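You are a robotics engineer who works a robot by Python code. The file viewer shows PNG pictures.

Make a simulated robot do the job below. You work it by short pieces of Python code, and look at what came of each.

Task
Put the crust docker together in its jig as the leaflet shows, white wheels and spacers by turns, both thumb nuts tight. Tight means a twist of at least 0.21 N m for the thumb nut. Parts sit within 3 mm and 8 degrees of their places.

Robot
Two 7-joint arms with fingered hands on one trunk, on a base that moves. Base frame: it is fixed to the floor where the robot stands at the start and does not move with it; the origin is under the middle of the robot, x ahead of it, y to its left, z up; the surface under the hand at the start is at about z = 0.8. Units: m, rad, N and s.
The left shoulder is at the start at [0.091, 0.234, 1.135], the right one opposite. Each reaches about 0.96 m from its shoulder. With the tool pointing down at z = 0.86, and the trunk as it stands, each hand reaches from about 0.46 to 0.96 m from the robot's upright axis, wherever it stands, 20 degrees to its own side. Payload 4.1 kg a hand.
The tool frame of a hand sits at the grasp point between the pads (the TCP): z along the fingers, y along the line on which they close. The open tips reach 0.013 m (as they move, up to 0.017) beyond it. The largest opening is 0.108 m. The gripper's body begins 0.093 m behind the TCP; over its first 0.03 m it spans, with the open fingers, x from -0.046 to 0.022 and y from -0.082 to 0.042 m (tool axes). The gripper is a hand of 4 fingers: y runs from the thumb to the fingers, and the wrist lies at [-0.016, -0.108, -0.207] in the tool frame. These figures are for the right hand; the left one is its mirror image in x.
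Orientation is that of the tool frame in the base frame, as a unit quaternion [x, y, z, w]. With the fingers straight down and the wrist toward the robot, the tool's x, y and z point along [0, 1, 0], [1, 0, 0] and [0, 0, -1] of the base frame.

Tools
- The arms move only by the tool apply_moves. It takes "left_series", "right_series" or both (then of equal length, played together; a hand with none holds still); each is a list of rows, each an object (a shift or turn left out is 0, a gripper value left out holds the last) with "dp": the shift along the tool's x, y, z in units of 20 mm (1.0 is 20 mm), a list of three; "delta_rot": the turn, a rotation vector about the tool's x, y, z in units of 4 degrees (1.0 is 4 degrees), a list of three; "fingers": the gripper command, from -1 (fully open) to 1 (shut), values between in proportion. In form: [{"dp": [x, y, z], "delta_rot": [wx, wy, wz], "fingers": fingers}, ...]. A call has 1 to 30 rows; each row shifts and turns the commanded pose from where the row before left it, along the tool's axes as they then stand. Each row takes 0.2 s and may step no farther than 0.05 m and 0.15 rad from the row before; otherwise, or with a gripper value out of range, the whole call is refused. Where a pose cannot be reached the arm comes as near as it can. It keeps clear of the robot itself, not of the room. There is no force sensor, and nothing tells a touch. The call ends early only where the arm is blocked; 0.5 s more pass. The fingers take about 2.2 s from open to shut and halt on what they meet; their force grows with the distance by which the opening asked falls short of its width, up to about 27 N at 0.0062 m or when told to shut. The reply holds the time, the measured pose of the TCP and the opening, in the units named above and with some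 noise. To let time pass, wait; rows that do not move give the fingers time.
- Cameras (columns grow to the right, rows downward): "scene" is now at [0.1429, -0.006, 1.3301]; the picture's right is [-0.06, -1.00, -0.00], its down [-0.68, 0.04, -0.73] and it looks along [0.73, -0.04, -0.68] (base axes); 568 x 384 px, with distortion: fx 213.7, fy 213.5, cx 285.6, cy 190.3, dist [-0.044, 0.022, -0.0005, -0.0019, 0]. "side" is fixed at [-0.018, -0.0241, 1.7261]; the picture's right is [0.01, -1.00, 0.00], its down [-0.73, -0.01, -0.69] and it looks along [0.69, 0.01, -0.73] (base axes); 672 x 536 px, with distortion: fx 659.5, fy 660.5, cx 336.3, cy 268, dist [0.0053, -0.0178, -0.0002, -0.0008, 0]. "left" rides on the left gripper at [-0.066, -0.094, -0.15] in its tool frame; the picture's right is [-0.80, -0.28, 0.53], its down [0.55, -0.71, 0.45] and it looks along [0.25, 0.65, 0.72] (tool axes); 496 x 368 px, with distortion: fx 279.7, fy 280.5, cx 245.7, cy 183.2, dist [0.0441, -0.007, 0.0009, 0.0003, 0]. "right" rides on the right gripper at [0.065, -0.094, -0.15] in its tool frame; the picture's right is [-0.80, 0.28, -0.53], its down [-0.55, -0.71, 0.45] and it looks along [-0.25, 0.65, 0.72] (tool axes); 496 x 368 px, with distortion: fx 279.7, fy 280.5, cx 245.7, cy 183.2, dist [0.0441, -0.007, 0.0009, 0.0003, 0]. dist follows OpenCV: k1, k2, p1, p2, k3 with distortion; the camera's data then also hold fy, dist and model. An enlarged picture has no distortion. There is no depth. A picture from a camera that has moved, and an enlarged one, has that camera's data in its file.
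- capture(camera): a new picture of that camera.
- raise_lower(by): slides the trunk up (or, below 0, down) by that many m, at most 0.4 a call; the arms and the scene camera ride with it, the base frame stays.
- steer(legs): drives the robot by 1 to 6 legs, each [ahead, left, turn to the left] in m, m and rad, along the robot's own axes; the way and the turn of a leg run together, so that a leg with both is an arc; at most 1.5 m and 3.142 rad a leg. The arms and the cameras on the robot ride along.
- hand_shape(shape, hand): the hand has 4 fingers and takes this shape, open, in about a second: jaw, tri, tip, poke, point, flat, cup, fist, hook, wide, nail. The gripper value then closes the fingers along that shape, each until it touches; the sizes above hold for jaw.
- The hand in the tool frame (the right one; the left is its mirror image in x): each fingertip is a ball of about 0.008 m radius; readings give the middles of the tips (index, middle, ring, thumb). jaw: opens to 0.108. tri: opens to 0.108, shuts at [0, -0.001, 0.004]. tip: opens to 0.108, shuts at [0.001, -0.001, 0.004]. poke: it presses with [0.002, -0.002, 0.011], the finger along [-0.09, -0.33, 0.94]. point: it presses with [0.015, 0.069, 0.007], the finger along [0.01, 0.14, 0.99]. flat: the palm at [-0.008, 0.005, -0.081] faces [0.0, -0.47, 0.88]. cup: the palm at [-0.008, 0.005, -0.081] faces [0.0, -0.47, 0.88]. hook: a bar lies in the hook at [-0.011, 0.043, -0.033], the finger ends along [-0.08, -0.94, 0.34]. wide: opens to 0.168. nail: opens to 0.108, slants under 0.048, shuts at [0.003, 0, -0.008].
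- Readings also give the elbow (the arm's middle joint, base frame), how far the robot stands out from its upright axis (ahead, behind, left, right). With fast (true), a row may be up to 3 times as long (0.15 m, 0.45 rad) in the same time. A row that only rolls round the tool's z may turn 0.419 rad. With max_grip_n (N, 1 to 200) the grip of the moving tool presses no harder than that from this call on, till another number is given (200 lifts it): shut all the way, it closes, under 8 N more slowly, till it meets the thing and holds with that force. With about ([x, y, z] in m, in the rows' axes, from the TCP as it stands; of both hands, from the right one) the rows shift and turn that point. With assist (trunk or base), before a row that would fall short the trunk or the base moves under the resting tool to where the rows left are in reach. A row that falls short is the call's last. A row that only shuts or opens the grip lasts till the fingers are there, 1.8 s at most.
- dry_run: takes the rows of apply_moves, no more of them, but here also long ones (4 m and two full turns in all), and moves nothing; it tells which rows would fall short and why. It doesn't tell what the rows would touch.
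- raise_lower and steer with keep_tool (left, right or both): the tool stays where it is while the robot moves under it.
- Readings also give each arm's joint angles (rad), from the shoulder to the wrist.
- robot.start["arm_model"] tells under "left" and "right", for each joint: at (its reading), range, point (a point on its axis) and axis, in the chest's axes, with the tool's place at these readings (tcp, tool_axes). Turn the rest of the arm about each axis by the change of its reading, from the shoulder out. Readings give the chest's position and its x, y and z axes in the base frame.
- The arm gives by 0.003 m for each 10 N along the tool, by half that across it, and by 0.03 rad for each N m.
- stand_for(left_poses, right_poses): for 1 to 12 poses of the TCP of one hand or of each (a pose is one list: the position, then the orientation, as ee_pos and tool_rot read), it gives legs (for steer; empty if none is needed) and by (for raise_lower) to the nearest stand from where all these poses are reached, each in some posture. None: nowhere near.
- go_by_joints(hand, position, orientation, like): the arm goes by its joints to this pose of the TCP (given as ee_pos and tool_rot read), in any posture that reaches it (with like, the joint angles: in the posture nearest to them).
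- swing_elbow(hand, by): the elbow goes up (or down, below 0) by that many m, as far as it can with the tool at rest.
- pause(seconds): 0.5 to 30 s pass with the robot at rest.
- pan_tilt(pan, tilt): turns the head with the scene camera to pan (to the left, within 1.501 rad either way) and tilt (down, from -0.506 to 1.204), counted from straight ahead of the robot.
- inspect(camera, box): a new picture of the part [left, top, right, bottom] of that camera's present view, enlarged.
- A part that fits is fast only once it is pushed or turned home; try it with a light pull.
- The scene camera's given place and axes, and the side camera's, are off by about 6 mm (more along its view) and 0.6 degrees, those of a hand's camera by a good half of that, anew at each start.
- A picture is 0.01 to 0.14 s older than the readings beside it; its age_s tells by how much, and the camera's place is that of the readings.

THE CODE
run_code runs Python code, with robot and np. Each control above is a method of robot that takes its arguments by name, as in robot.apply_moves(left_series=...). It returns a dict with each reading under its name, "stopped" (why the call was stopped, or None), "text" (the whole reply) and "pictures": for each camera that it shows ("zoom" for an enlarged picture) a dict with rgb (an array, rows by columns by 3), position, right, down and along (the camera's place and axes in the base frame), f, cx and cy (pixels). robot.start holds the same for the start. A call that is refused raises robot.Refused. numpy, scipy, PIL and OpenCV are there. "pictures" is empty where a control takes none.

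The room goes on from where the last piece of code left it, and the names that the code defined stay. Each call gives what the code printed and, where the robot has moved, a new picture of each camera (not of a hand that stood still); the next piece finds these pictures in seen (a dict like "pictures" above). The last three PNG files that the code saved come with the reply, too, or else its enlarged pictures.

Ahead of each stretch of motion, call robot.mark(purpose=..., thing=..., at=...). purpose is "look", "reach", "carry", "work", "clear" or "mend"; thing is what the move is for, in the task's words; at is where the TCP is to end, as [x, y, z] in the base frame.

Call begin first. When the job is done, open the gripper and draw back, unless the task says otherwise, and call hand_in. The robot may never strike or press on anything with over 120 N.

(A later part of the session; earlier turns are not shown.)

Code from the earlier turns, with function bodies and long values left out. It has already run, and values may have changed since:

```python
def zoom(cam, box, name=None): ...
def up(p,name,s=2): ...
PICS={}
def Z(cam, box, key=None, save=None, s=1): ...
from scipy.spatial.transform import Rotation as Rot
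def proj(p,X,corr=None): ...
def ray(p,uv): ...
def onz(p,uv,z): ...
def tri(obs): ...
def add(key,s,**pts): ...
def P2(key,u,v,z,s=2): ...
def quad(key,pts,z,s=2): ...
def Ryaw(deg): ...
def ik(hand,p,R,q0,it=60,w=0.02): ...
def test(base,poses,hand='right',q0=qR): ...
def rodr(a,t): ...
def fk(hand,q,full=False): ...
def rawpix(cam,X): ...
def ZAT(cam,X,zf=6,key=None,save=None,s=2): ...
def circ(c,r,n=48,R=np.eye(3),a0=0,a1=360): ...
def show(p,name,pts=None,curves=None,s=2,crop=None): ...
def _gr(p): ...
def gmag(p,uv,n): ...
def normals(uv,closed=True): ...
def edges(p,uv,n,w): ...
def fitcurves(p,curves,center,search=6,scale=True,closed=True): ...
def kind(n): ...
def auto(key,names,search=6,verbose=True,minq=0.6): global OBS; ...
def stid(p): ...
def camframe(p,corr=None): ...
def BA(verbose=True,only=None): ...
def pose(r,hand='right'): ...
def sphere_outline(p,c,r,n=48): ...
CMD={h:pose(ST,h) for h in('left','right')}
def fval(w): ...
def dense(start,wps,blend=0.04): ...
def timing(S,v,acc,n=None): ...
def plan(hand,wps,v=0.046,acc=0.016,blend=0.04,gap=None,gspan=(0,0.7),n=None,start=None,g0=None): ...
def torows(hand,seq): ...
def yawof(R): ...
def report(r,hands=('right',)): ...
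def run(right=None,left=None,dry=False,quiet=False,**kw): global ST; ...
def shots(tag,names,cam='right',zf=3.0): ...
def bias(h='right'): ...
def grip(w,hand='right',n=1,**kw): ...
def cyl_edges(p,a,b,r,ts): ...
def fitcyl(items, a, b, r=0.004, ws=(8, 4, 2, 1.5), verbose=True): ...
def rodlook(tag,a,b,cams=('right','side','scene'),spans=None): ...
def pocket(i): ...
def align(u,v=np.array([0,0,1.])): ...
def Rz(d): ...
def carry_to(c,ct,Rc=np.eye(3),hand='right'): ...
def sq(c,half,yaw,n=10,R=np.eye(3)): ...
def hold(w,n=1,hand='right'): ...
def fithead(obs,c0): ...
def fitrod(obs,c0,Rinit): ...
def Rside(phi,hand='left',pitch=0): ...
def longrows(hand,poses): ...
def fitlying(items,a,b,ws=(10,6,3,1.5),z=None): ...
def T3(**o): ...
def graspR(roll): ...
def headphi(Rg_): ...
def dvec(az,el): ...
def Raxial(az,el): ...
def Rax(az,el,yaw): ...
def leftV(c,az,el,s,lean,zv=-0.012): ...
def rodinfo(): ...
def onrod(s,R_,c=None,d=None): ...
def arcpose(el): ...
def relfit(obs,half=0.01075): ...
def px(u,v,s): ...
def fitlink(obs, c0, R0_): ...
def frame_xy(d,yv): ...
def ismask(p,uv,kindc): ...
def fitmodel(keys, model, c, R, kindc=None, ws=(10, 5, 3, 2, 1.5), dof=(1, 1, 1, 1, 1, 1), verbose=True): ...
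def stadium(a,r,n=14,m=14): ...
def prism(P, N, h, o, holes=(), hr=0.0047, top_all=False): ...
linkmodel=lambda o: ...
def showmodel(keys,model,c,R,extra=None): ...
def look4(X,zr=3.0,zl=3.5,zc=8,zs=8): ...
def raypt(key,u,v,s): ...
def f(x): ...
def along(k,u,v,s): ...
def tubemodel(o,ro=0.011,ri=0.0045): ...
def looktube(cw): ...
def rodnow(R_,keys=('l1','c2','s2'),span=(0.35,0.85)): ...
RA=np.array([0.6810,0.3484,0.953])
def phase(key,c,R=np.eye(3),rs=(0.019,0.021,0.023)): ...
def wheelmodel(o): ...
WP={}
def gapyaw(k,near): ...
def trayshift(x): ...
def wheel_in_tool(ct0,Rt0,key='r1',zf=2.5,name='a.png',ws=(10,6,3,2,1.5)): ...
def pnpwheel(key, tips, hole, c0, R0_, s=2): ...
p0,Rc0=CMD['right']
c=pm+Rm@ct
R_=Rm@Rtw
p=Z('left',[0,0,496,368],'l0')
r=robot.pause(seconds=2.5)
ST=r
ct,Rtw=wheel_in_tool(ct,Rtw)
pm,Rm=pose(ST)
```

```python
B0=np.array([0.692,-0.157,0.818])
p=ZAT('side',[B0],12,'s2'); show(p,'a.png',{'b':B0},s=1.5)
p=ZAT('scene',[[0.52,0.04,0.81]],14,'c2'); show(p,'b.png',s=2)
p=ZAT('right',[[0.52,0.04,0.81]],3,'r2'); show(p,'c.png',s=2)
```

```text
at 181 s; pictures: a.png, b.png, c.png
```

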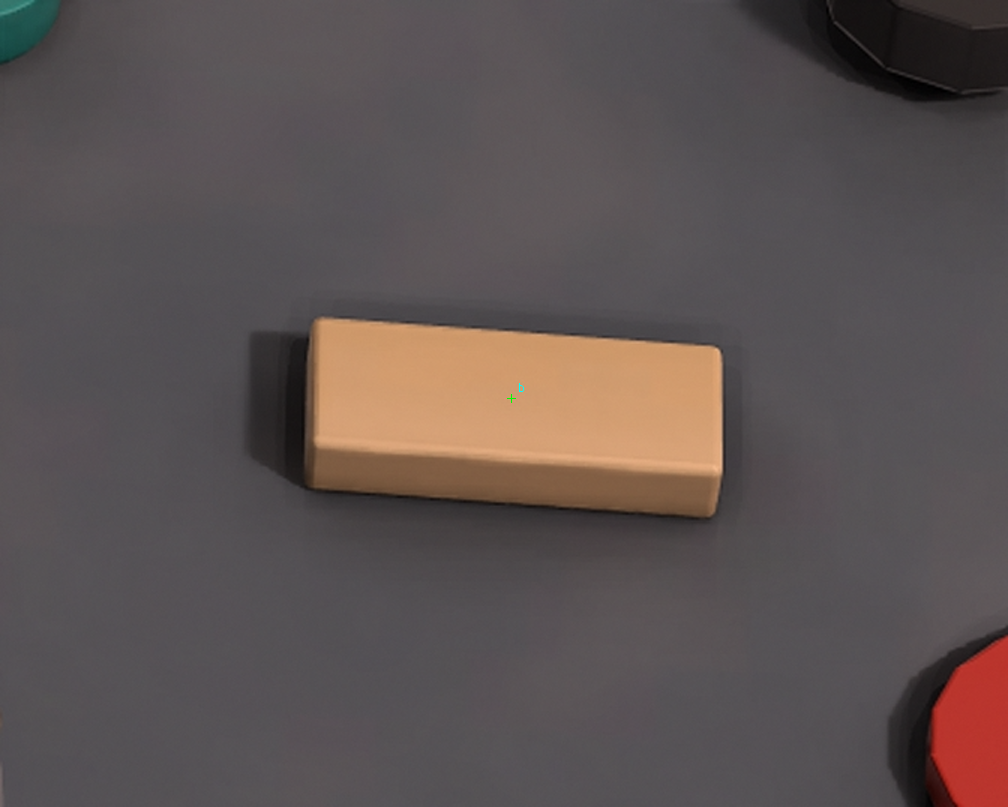

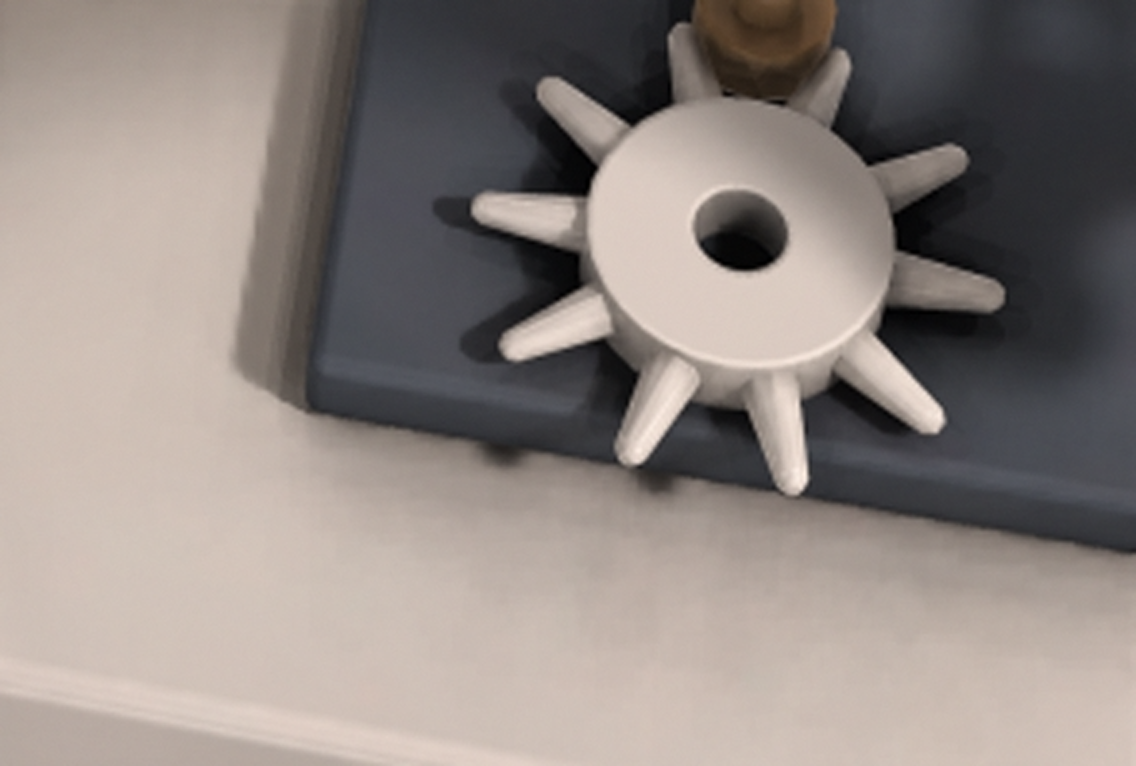

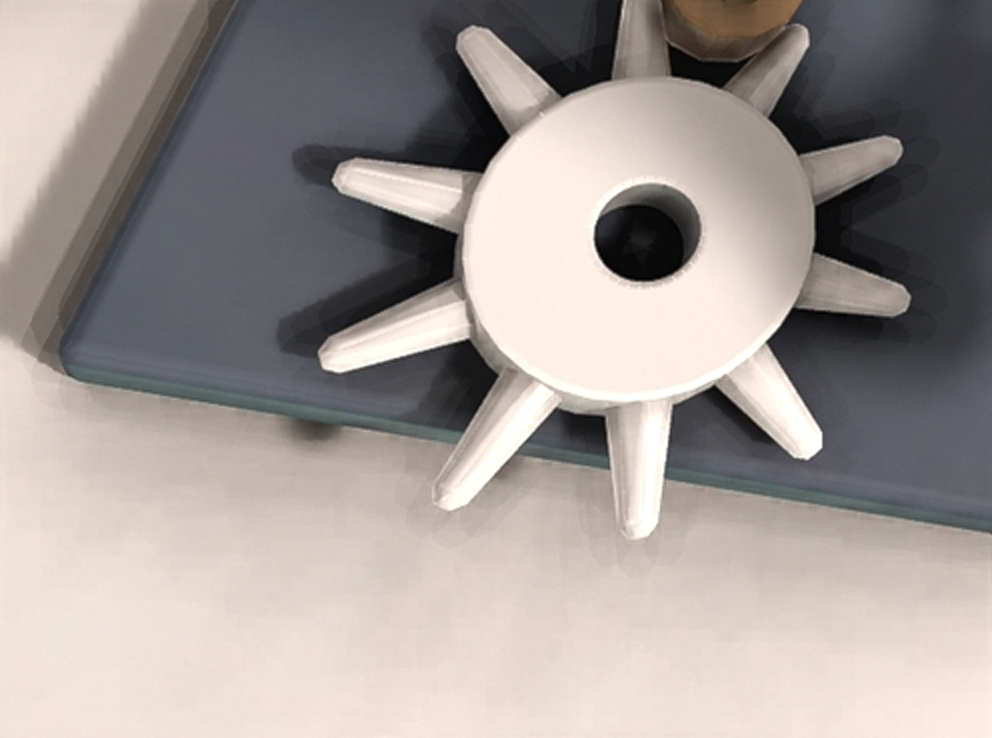

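```python
Q=[P2('s2',*uv,0.818,s=1.5) for uv in[(316,318),(722,346),(721,468),(313,442)]]; BK=np.mean(Q,0); d=(Q[1]+Q[2]-Q[0]-Q[3])/2; BY=np.degrees(np.arctan2(d[1],d[0])); print(np.round(Q,4),BK,BY,np.linalg.norm(d),np.linalg.norm(Q[0]-Q[3]))
print('tray bottom corner',T3(c2=(308,411),r2=(70,377)))
robot.mark(purpose='mend',thing='wheel 1: set it on the block to pinch it anew',at=[float(BK[0]),float(BK[1]),0.82])
Rl=Ryaw(BY); bb=np.array([-0.003,0.001,0.0018])
tg=BK*[1,1,0]+[0,0,0.8205]-Rl@np.array([0.0,0.003,0])-bb
p0,Rc0=CMD['right']
seq=plan('right',[(p0+[0.01,-0.01,0.015],Rc0,0.02),(tg+[0,0,0.03],BY,0.02),(tg+[0,0,0.006],BY)],v=0.035,acc=0.008)
r=run(right=seq,dry=True)
```

```text
[[ 0.7016 -0.1386  0.818 ]
 [ 0.6988 -0.178   0.818 ]
 [ 0.6838 -0.1767  0.818 ]
 [ 0.6863 -0.1374  0.818 ]] [ 0.6926 -0.1577  0.818 ] -93.84450526788558 0.039417455984306946 0.015306634444359684
tray bottom corner [0.5183 0.064  0.8028]
19 rows: every row is in reach
right fingertips at the last pose, as now bent (base frame): [[0.695, -0.164, 0.834], [0.684, -0.15, 0.884], [0.667, -0.145, 0.892], [0.694, -0.134, 0.835]]
at 181 s; pictures: scene, side
```

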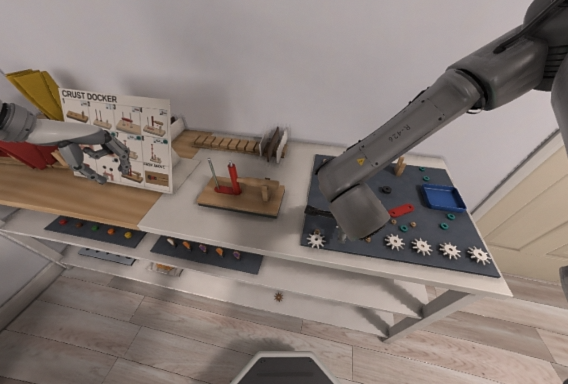

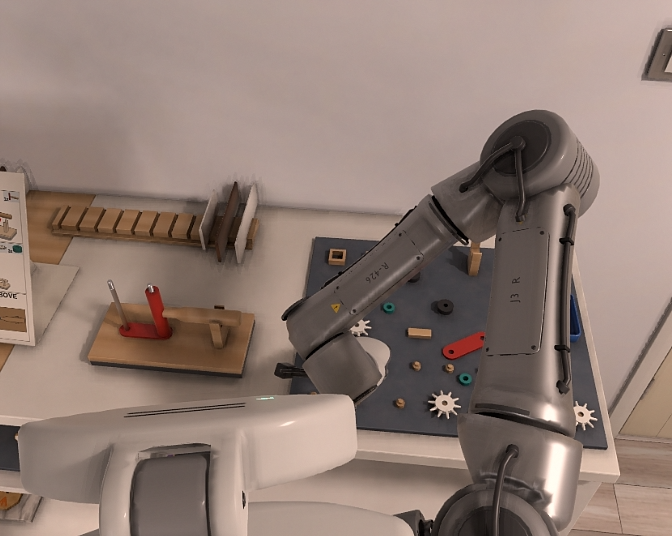

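```python
r=run(right=seq); print(r['right_fingertips'])
ct,Rtw=wheel_in_tool(ct,Rtw); pm,Rm=pose(ST); c=pm+Rm@ct; R_=Rm@Rtw
ZAT('scene',[c+[0,0,-0.008]],11,'c2'); ZAT('side',[c+[0,0,-0.008]],10,'s2')
c,R_=fitmodel(['r1','c2','s2'],wheelmodel,c,R_,'white',ws=(8,5,3,2,1.5)); print(c-BK,np.degrees(R_[:2,2]),Rm.T@(c-pm))
showmodel(['r1','c2','s2'],wheelmodel,c,R_)
```

```text
right t 185.3 pos [ 0.693  -0.1555  0.8259] err mm [-2.8  0.2  1.2] rot err [-0.35 -0.22  0.06] yaw -93.8 gap 0.0144 q [1.731, 0.852, -2.049, 1.553, -1.529, 1.524, -0.438] 
[[0.0032, 0.0091, -0.0079], [-0.009, -0.0037, -0.0586], [-0.027, -0.0062, -0.0672], [-0.0003, -0.019, -0.0097]]
c [ 0.6943 -0.1591  0.8505] n [('right', 99)] med res 0.06
wheel in tool mm [  1.6   3.7 -24.6] normal (x,y) deg [-12.4 -20.6] world tilt [-11.2  21.7]
c [ 0.6936 -0.16    0.8492] n [('right', 92), ('scene', 15), ('side', 7)] med res 0.16
[ 0.001  -0.0023  0.0312] [-10.6981  22.3973] [ 0.001   0.0046 -0.0233]
at 185 s; pictures: scene, right, side, a.png, b.png, c.png
```

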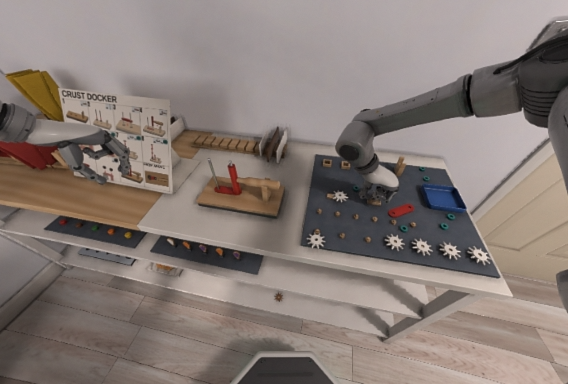

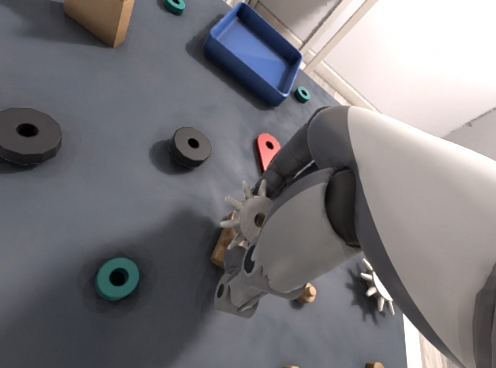

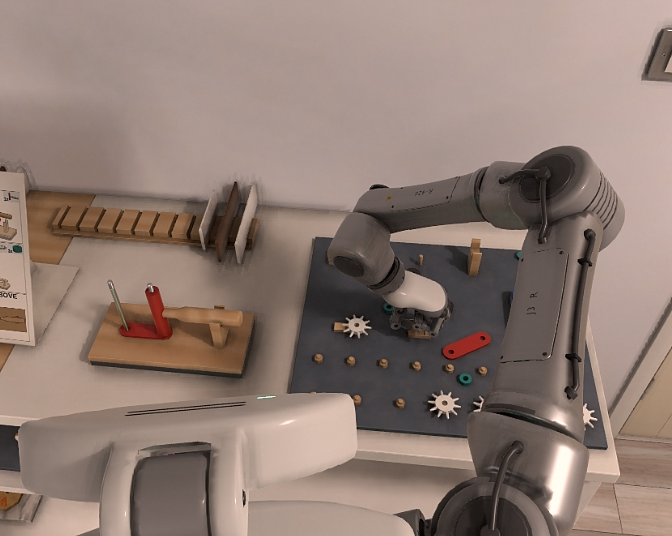

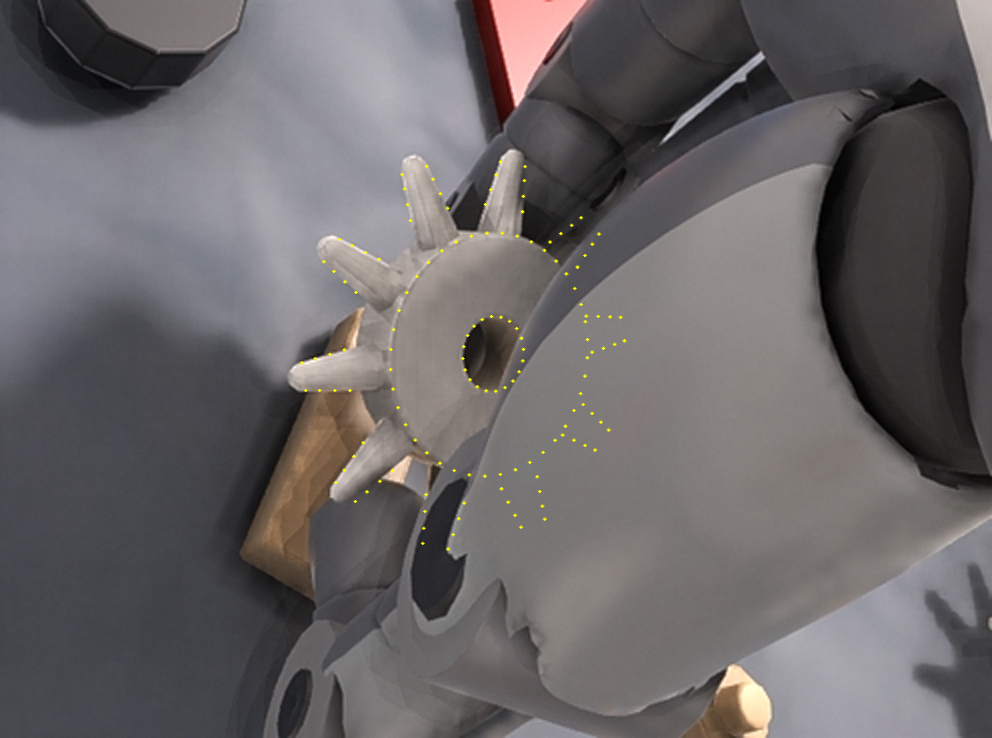

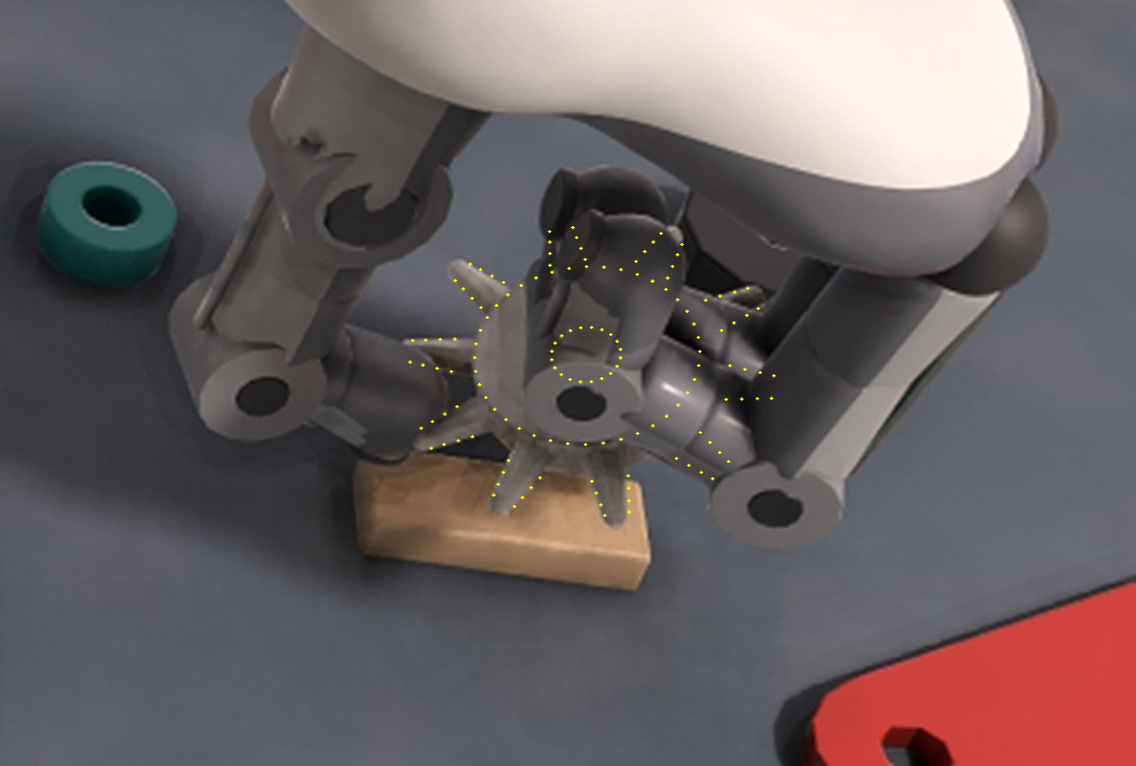

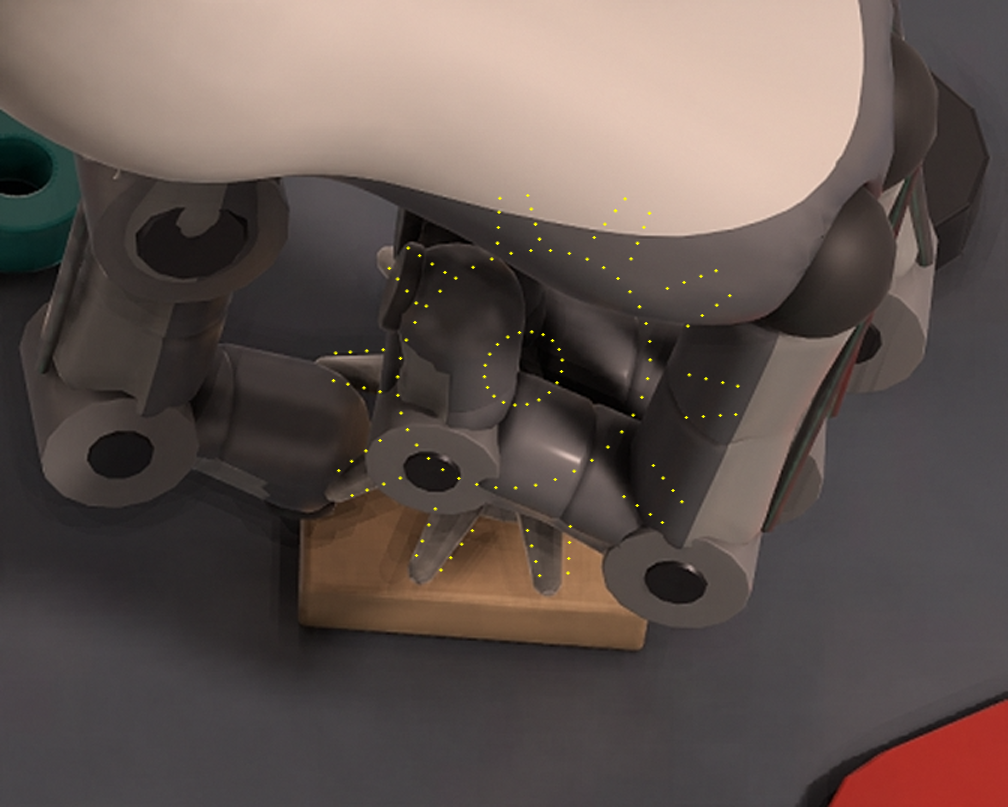

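```python
p0,Rc0=CMD['right']; q=p0+[0.0003,0,-0.0062]
seq=[(p0+[0,0,-0.003],Rc0,0.0),(q,Rc0,0.0),(q,Rc0,0.0)]
r=run(right=seq)
r=run(right=[(q,Rc0,0.024)]); print(r['right_fingertips'])
ZAT('right',[BK],2.5,'r1'); show(PICS['r1'],'a.png'); ZAT('scene',[BK+[0,0,0.012]],11,'c2'); show(PICS['c2'],'b.png')
```

```text
right t 186.1 pos [ 0.6934 -0.1541  0.8195] err mm [-2.7  1.6  1. ] rot err [-0.24 -0.22  0.06] yaw -93.8 gap 0.0144 q [1.721, 0.845, -2.049, 1.548, -1.534, 1.517, -0.433] 
right t 187.1 pos [ 0.6933 -0.154   0.8197] err mm [-2.8  1.7  1.2] rot err [-0.24 -0.34  0.18] yaw -93.7 gap 0.0248 q [1.721, 0.846, -2.049, 1.548, -1.534, 1.517, -0.435] 
[[0.0026, 0.0204, -0.0079], [-0.0083, -0.0038, -0.0509], [-0.0275, -0.0079, -0.0605], [0.0003, -0.0204, -0.0089]]
at 187 s; pictures: scene, right, side, a.png, b.png
```

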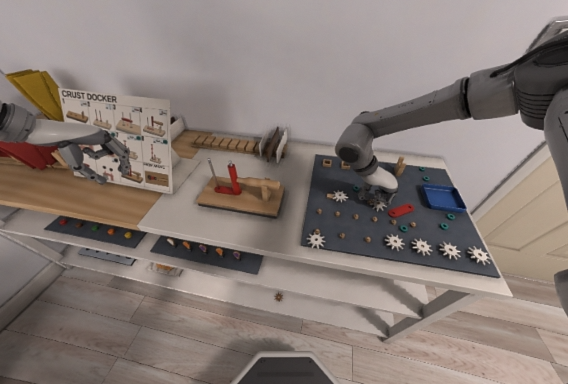

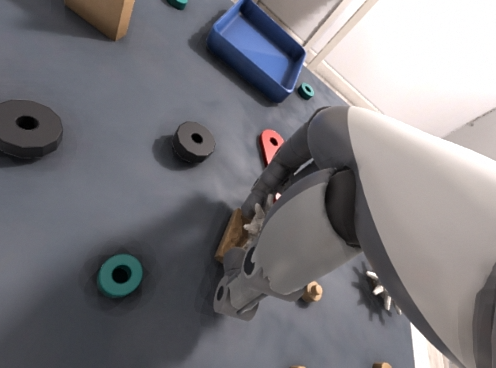

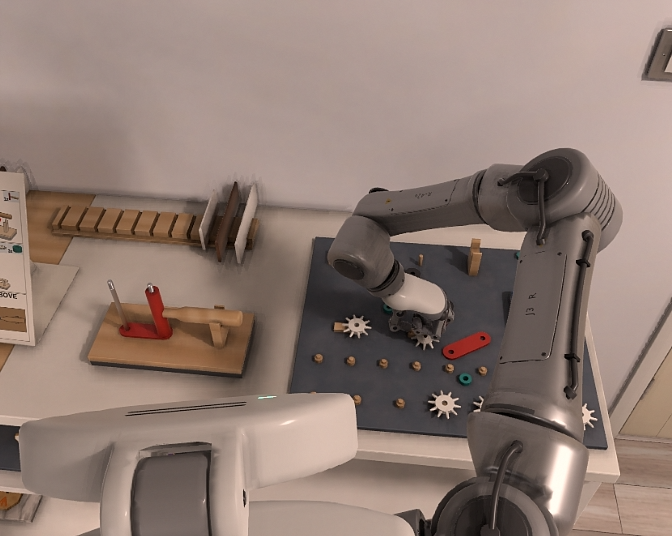

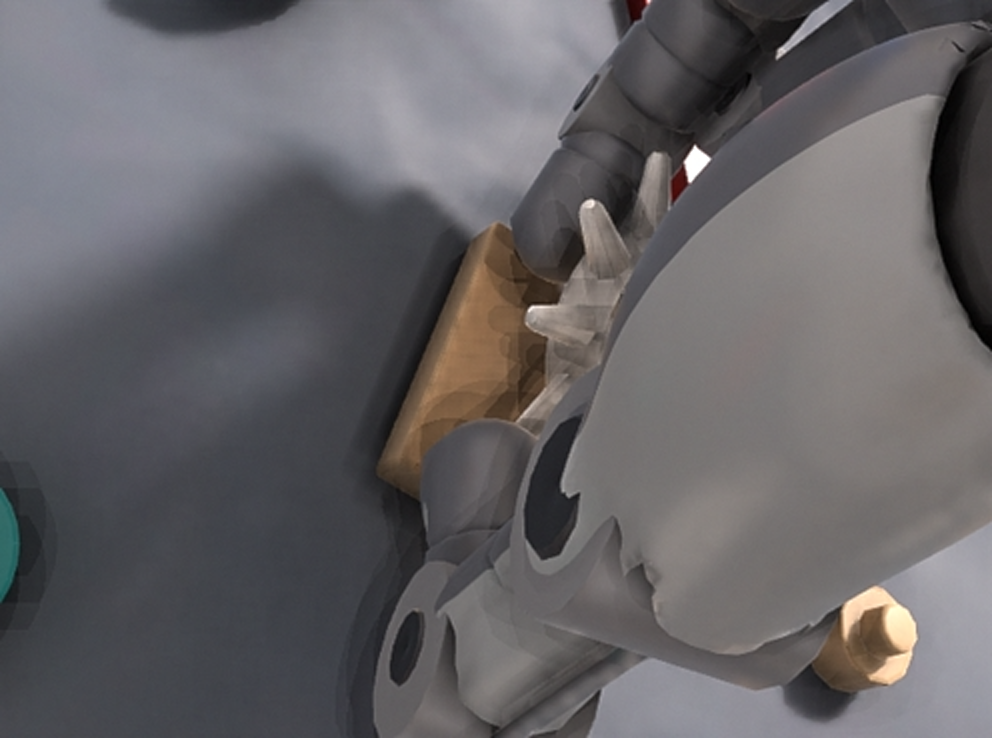

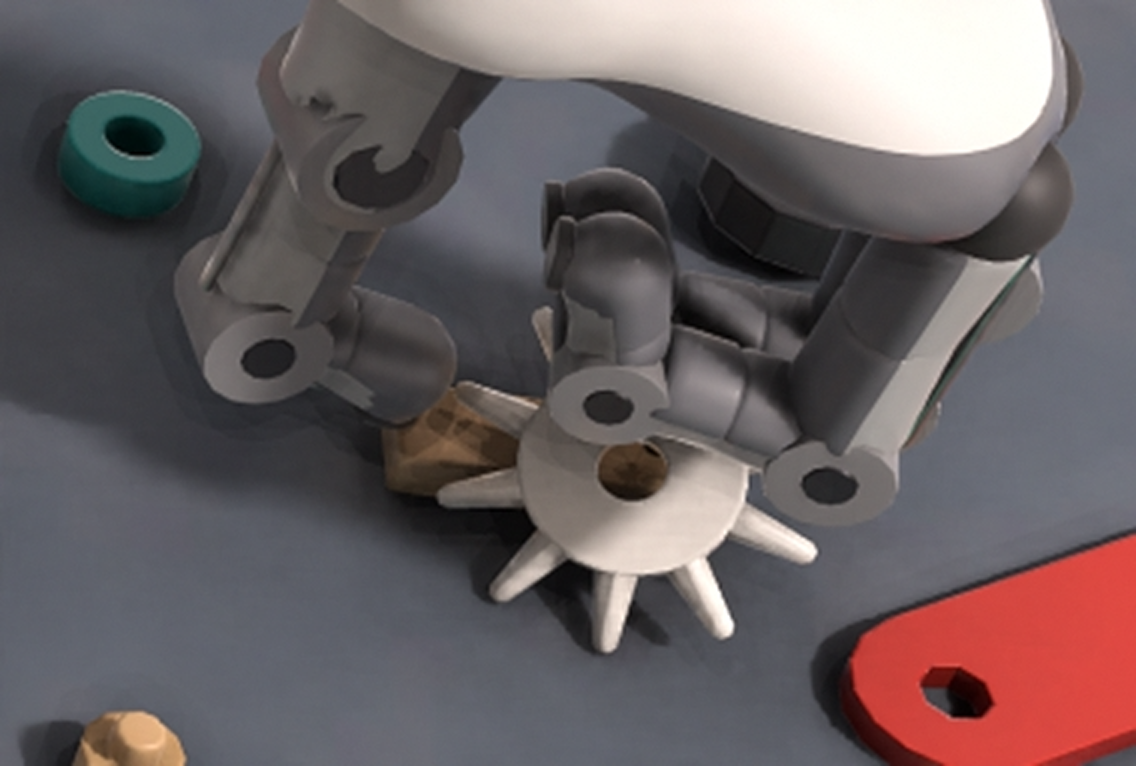

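```python
c,R_=pnpwheel('c2',{0:(605,648),1:(725,632),2:(812,553),9:(494,595),8:(443,496),7:(463,387),6:(542,313)},(633,470),BK+[-0.012,-0.008,0.01],Rz(180)@Rot.from_euler('y',35,degrees=True).as_matrix())
ZAT('side',[c],10,'s2')
c,R_=fitmodel(['r1','c2','s2'],wheelmodel,c,R_,'white',ws=(6,4,3,2,1.5)); print(c,c-BK,R_[:,2],np.degrees(np.arccos(R_[2,2])))
print([(i,(c+R_@(dvec(36*i,0)*0.0245+[0,0,-0.004])).round(4)) for i in range(10)])
pm,Rm=pose(ST); print([(pm+Rm@np.array(f)).round(4) for f in ST['right_fingertips']])
showmodel(['r1','c2','s2'],wheelmodel,c,R_)
```

```text
[-0.2 -0.4 -0.1  0.4 -0.4  0.9  1.7 -0.2 -0.  -0.  -1.3  0.7  0.5 -0.7 -0.2 -0.7]
c [ 0.6726 -0.1626  0.8349] n [('right', 97), ('scene', 57), ('side', 34)] med res 0.33
[ 0.6726 -0.1626  0.8349] [-0.02   -0.0049  0.0169] [-0.5981  0.3513  0.7203] 43.92040712487555
[(0, array([ 0.6567, -0.1622,  0.8159])), (1, array([ 0.6561, -0.176 ,  0.8221])), (2, array([ 0.6627, -0.1852,  0.8321])), (3, array([ 0.6741, -0.1863,  0.8421])), (4, array([ 0.6858, -0.1789,  0.8482])), (5, array([ 0.6934, -0.1659,  0.8482])), (6, array([ 0.694 , -0.1521,  0.8419])), (7, array([ 0.6874, -0.1428,  0.8319])), (8, array([ 0.676 , -0.1417,  0.822 ])), (9, array([ 0.6643, -0.1491,  0.8158]))]
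[array([ 0.6945, -0.1745,  0.8277]), array([ 0.685 , -0.1495,  0.8705]), array([ 0.666 , -0.1441,  0.88  ]), array([ 0.6949, -0.1336,  0.8285])]
at 187 s; pictures: a.png, b.png, c.png
```

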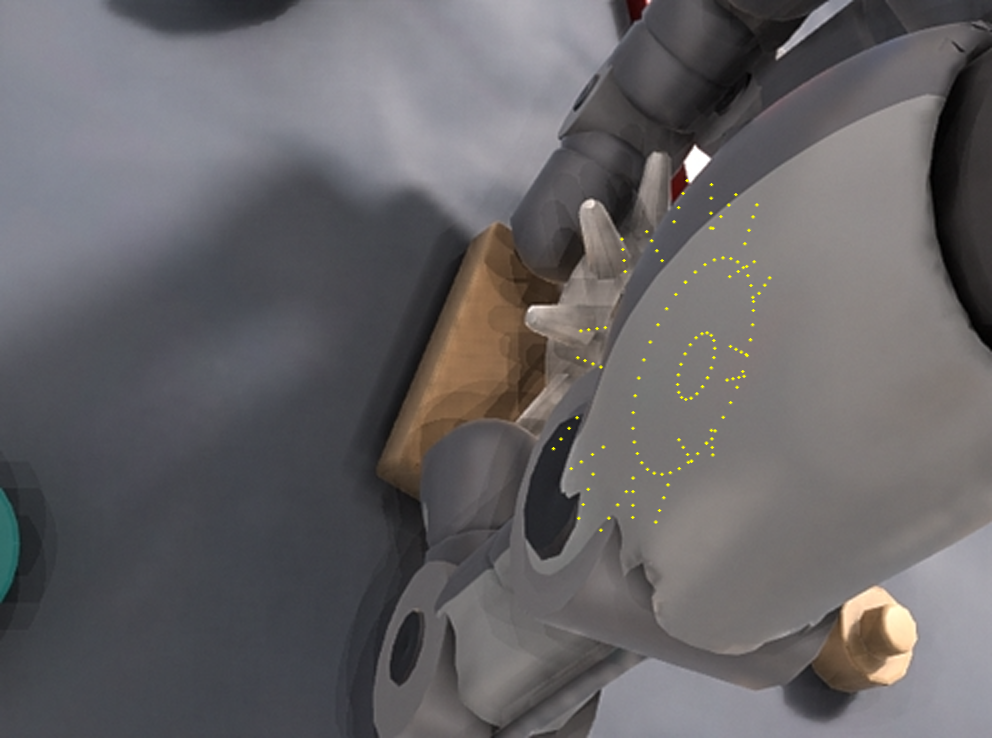

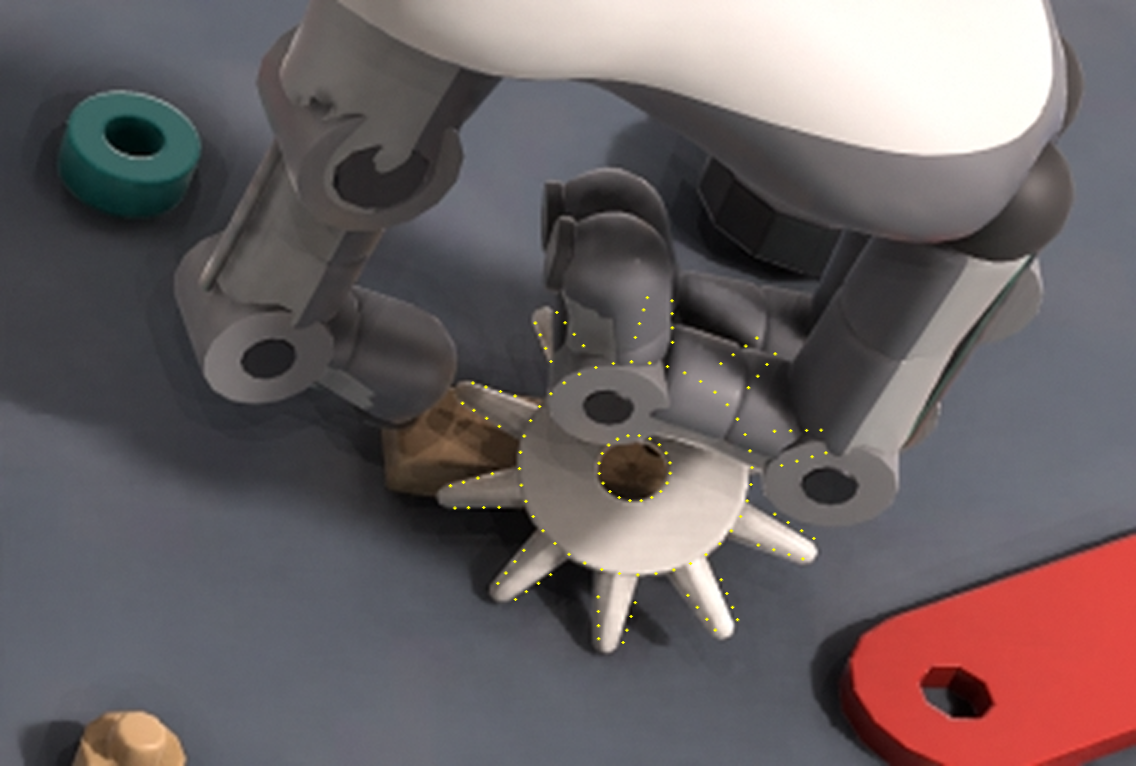

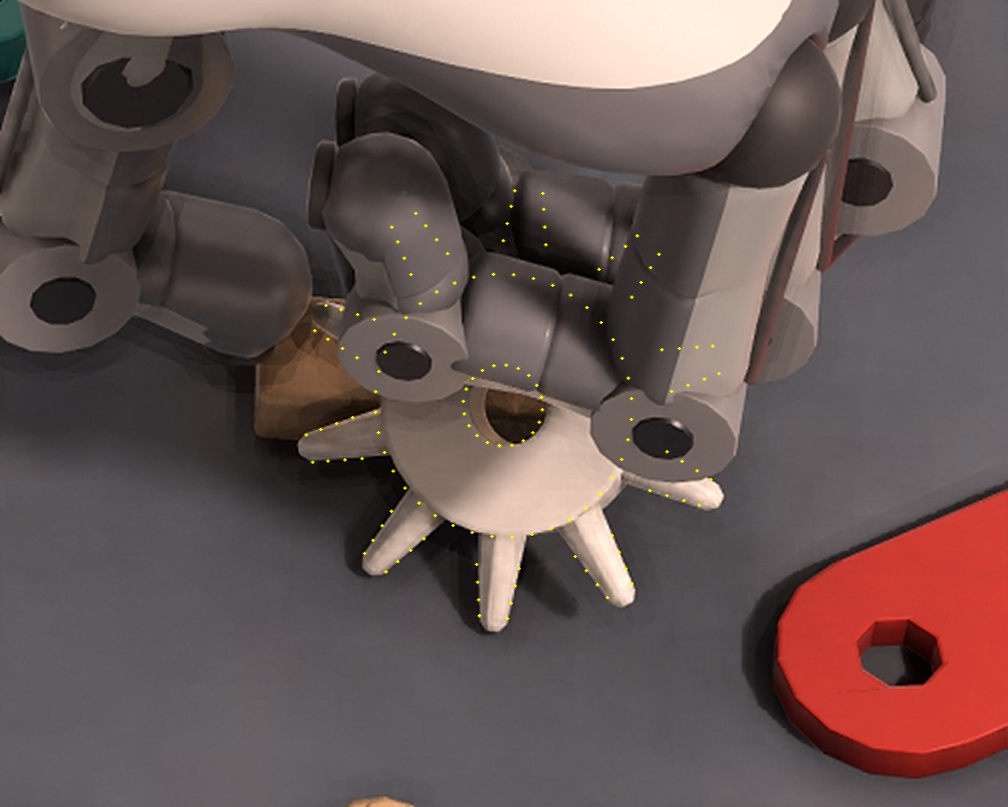

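```python
p0,Rc0=CMD['right']
seq=[(p0+[0.006,0,0.0],Rc0,0.024),(p0+[0.016,0,0.0],Rc0,0.030),(p0+[0.026,0,0.001],Rc0,0.038),(p0+[0.030,0,0.002],Rc0,0.046)]
r=run(right=seq); print(r['right_fingertips'])
ZAT('right',[BK],2.5,'r1'); show(PICS['r1'],'a.png'); ZAT('scene',[BK+[0,0,0.008]],11,'c2'); show(PICS['c2'],'b.png'); ZAT('side',[BK+[0,0,0.008]],10,'s2'); show(PICS['s2'],'c.png',s=1.5)
```

```text
right t 188.6 pos [ 0.7239 -0.1555  0.8223] err mm [-2.2  0.2  1.8] rot err [-0.35 -0.1  -0.05] yaw -93.9 gap 0.0442 q [1.707, 0.817, -2.039, 1.426, -1.524, 1.527, -0.527] 
[[-0.0003, 0.0295, -0.0068], [-0.0083, -0.0038, -0.0509], [-0.0275, -0.0079, -0.0605], [-0.0013, -0.0309, -0.0086]]
at 189 s; pictures: scene, right, side, a.png, b.png, c.png
```

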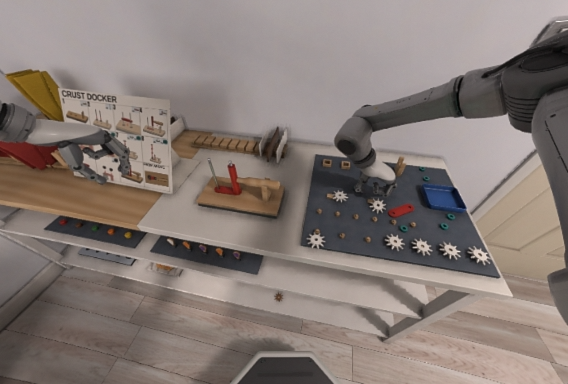

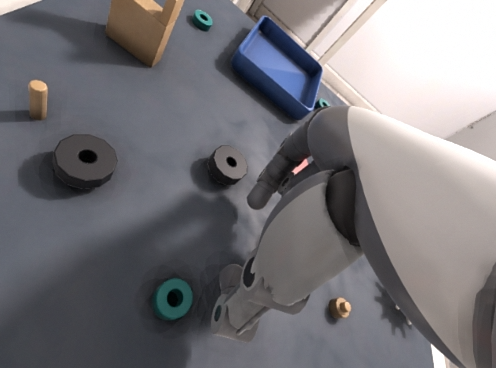

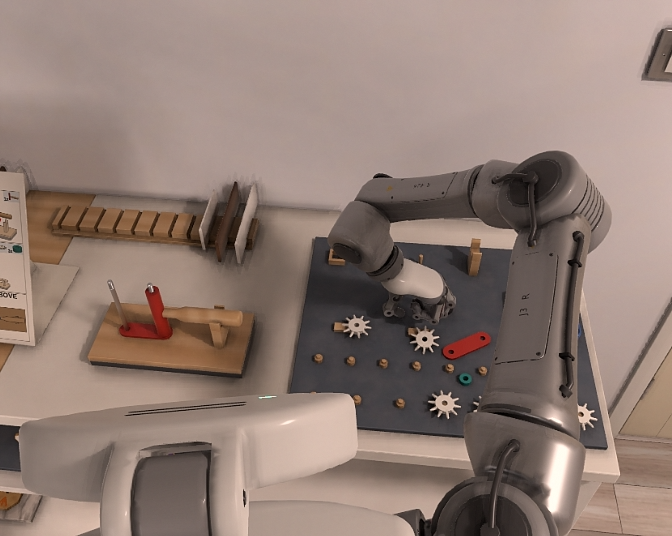

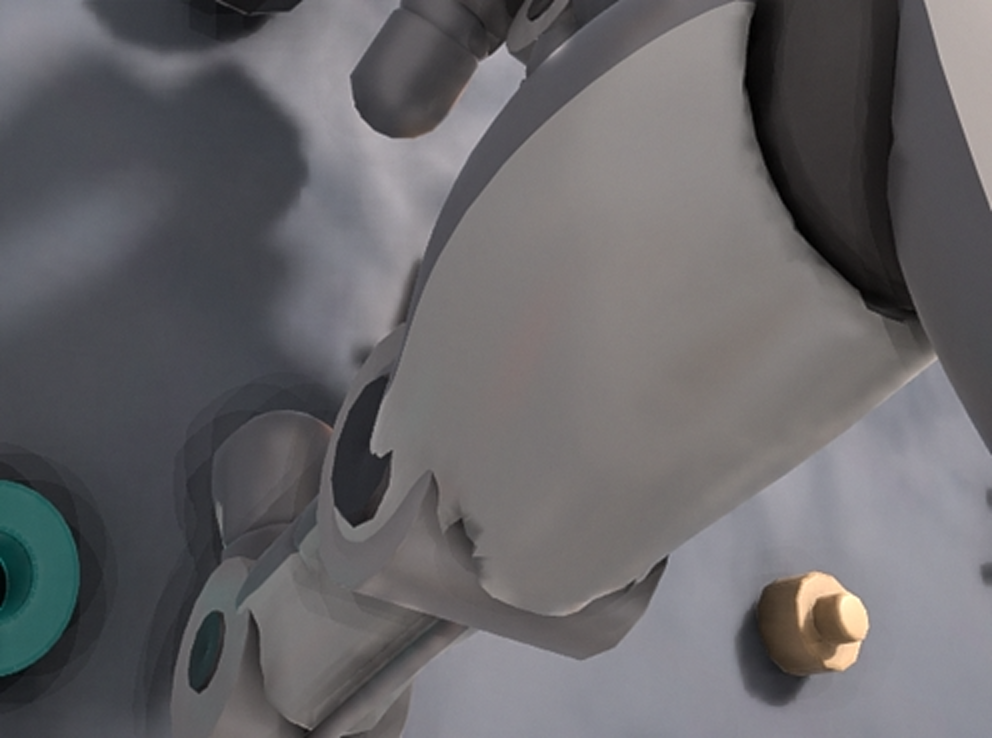

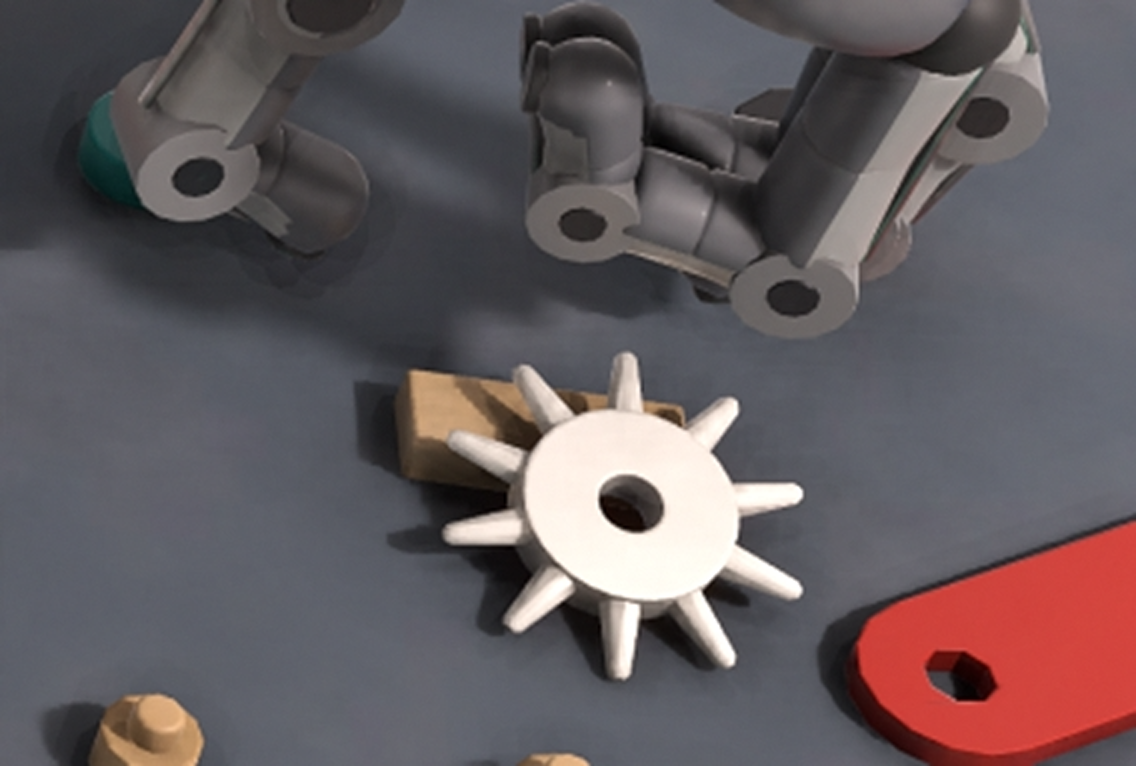

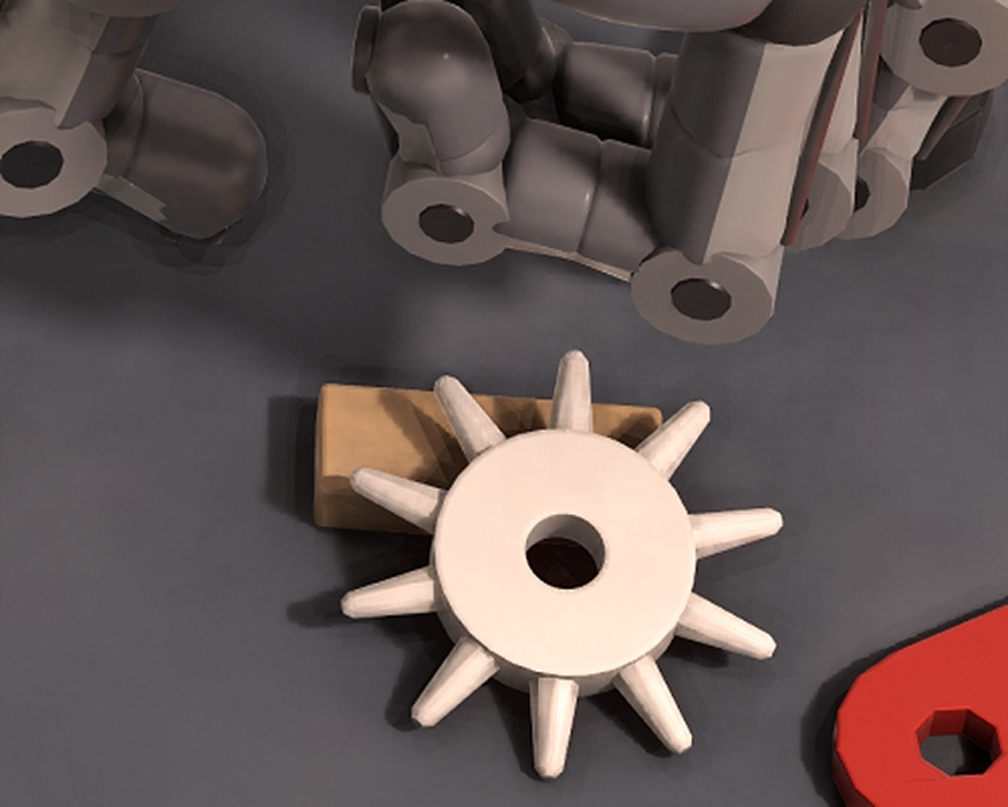

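```python
c,R_=pnpwheel('c2',{0:(620,675),1:(731,661),2:(797,592),3:(799,493),4:(733,402),5:(626,356),6:(520,370),7:(452,437),8:(448,534),9:(510,626)},(631,503),BK+[-0.012,-0.008,0.005],Rz(180)@Rot.from_euler('y',20,degrees=True).as_matrix())
c,R_=fitmodel(['c2','s2'],wheelmodel,c,R_,'white',ws=(6,4,3,2,1.5)); print(c,R_[:,2],np.degrees(np.arccos(R_[2,2])),[(c+R_@(dvec(36*i,0)*0.0245+[0,0,-0.004]))[2].round(4) for i in range(10)]); LEAN=(c,R_)
k='W1'; Wc=WP[k][0]; WY=gapyaw(k,-75); WYt=WY-1; Rl=Ryaw(WYt); print(Wc,WY)
bb=np.array([-0.0027,0.0005,0.0018])
tg=Wc*[1,1,0]+[0,0,0.8095]-Rl@np.array([0,0.0,0])-bb
p0,Rc0=CMD['right']
seq=plan('right',[(p0+[0,0,0.045],Rc0,0.025),(tg*[1,1,0]+[0,0,0.865],WYt,0.03),(tg+[0,0,0.016],WYt)],gap=0.049,gspan=(0,0.05))
r=run(right=seq,dry=True)
```

```text
[-0.3  0.1 -0.7  0.5  0.6 -0.3 -0.2 -0.5 -0.2  0.4  0.3  0.3 -0.1 -0.2 -0.2 -0.1 -0.2  0.2  0.6 -0.1  0.4 -0.4]
c [ 0.6724 -0.1639  0.8248] n [('scene', 128), ('side', 118)] med res 0.24
[ 0.6724 -0.1639  0.8248] [-0.3039  0.0216  0.9525] 17.738303616216 [np.float64(0.8135), np.float64(0.8148), np.float64(0.8185), np.float64(0.8231), np.float64(0.8269), np.float64(0.8285), np.float64(0.8272), np.float64(0.8235), np.float64(0.8189), np.float64(0.8151)]
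[0.5344 0.0245 0.818 ] -76.7
11 rows: every row is in reach
right fingertips at the last pose, as now bent (base frame): [[0.541, -0.004, 0.832], [0.525, 0.027, 0.876], [0.506, 0.028, 0.885], [0.526, 0.055, 0.834]]
at 189 s; pictures: scene, side
```

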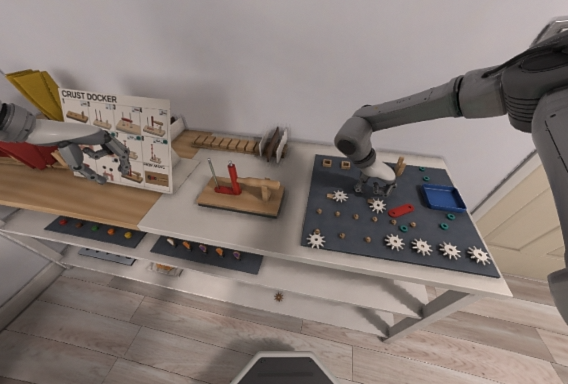

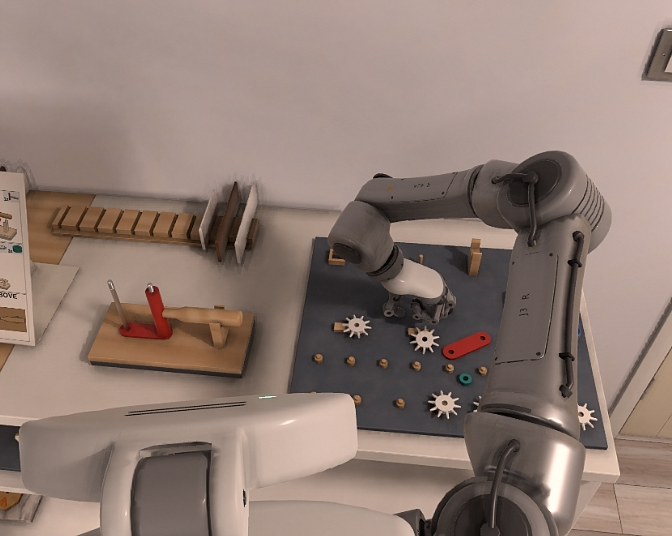

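```python
robot.mark(purpose='reach',thing='wheel 1 (lying flat on the mat)',at=[float(Wc[0]),float(Wc[1]),0.81])
seq=plan('right',[(p0+[0,0,0.045],Rc0,0.025),(tg*[1,1,0]+[0,0,0.865],WYt,0.03),(tg+[0,0,0.016],WYt)])
r=run(right=seq); print(r['right_fingertips']); pm,Rm=pose(ST)
ZAT('right',[Wc],2.2,'r1'); c,R_=fitmodel(['r1'],wheelmodel,Wc,Rz(WP[k][1]),'white',ws=(8,5,3,2,1.5),dof=(1,1,0,0,0,1)); print('in tool',Rm.T@(c-pm),(c-Wc)*1000, 'by FK',Rm.T@(Wc-pm))
showmodel(['r1'],wheelmodel,c,R_)
ZAT('scene',[Wc+[0,0,0.005]],8,'c2'); show(PICS['c2'],'c.png',{str(i):pm+Rm@np.array(f) for i,f in enumerate(r['right_fingertips'])})
```

```text
right t 191.1 pos [0.5335 0.0252 0.826 ] err mm [-3.6  1.2  2.3] rot err [-0.1  -0.13  0.22] yaw -77.5 gap 0.0447 q [1.817, 0.466, -1.925, 1.855, -1.459, 1.555, -0.033] 
[[-0.0003, 0.0295, -0.0068], [-0.0091, -0.0038, -0.05], [-0.0275, -0.0079, -0.0605], [-0.0013, -0.0309, -0.0086]]
c [0.5336 0.0236 0.818 ] n [('right', 109)] med res 0.15
in tool [-0.0002  0.0015  0.008 ] [-0.8234 -0.8233  0.    ] by FK [0.0008 0.0009 0.008 ]
at 191 s; pictures: scene, right, side, a.png, c.png
```

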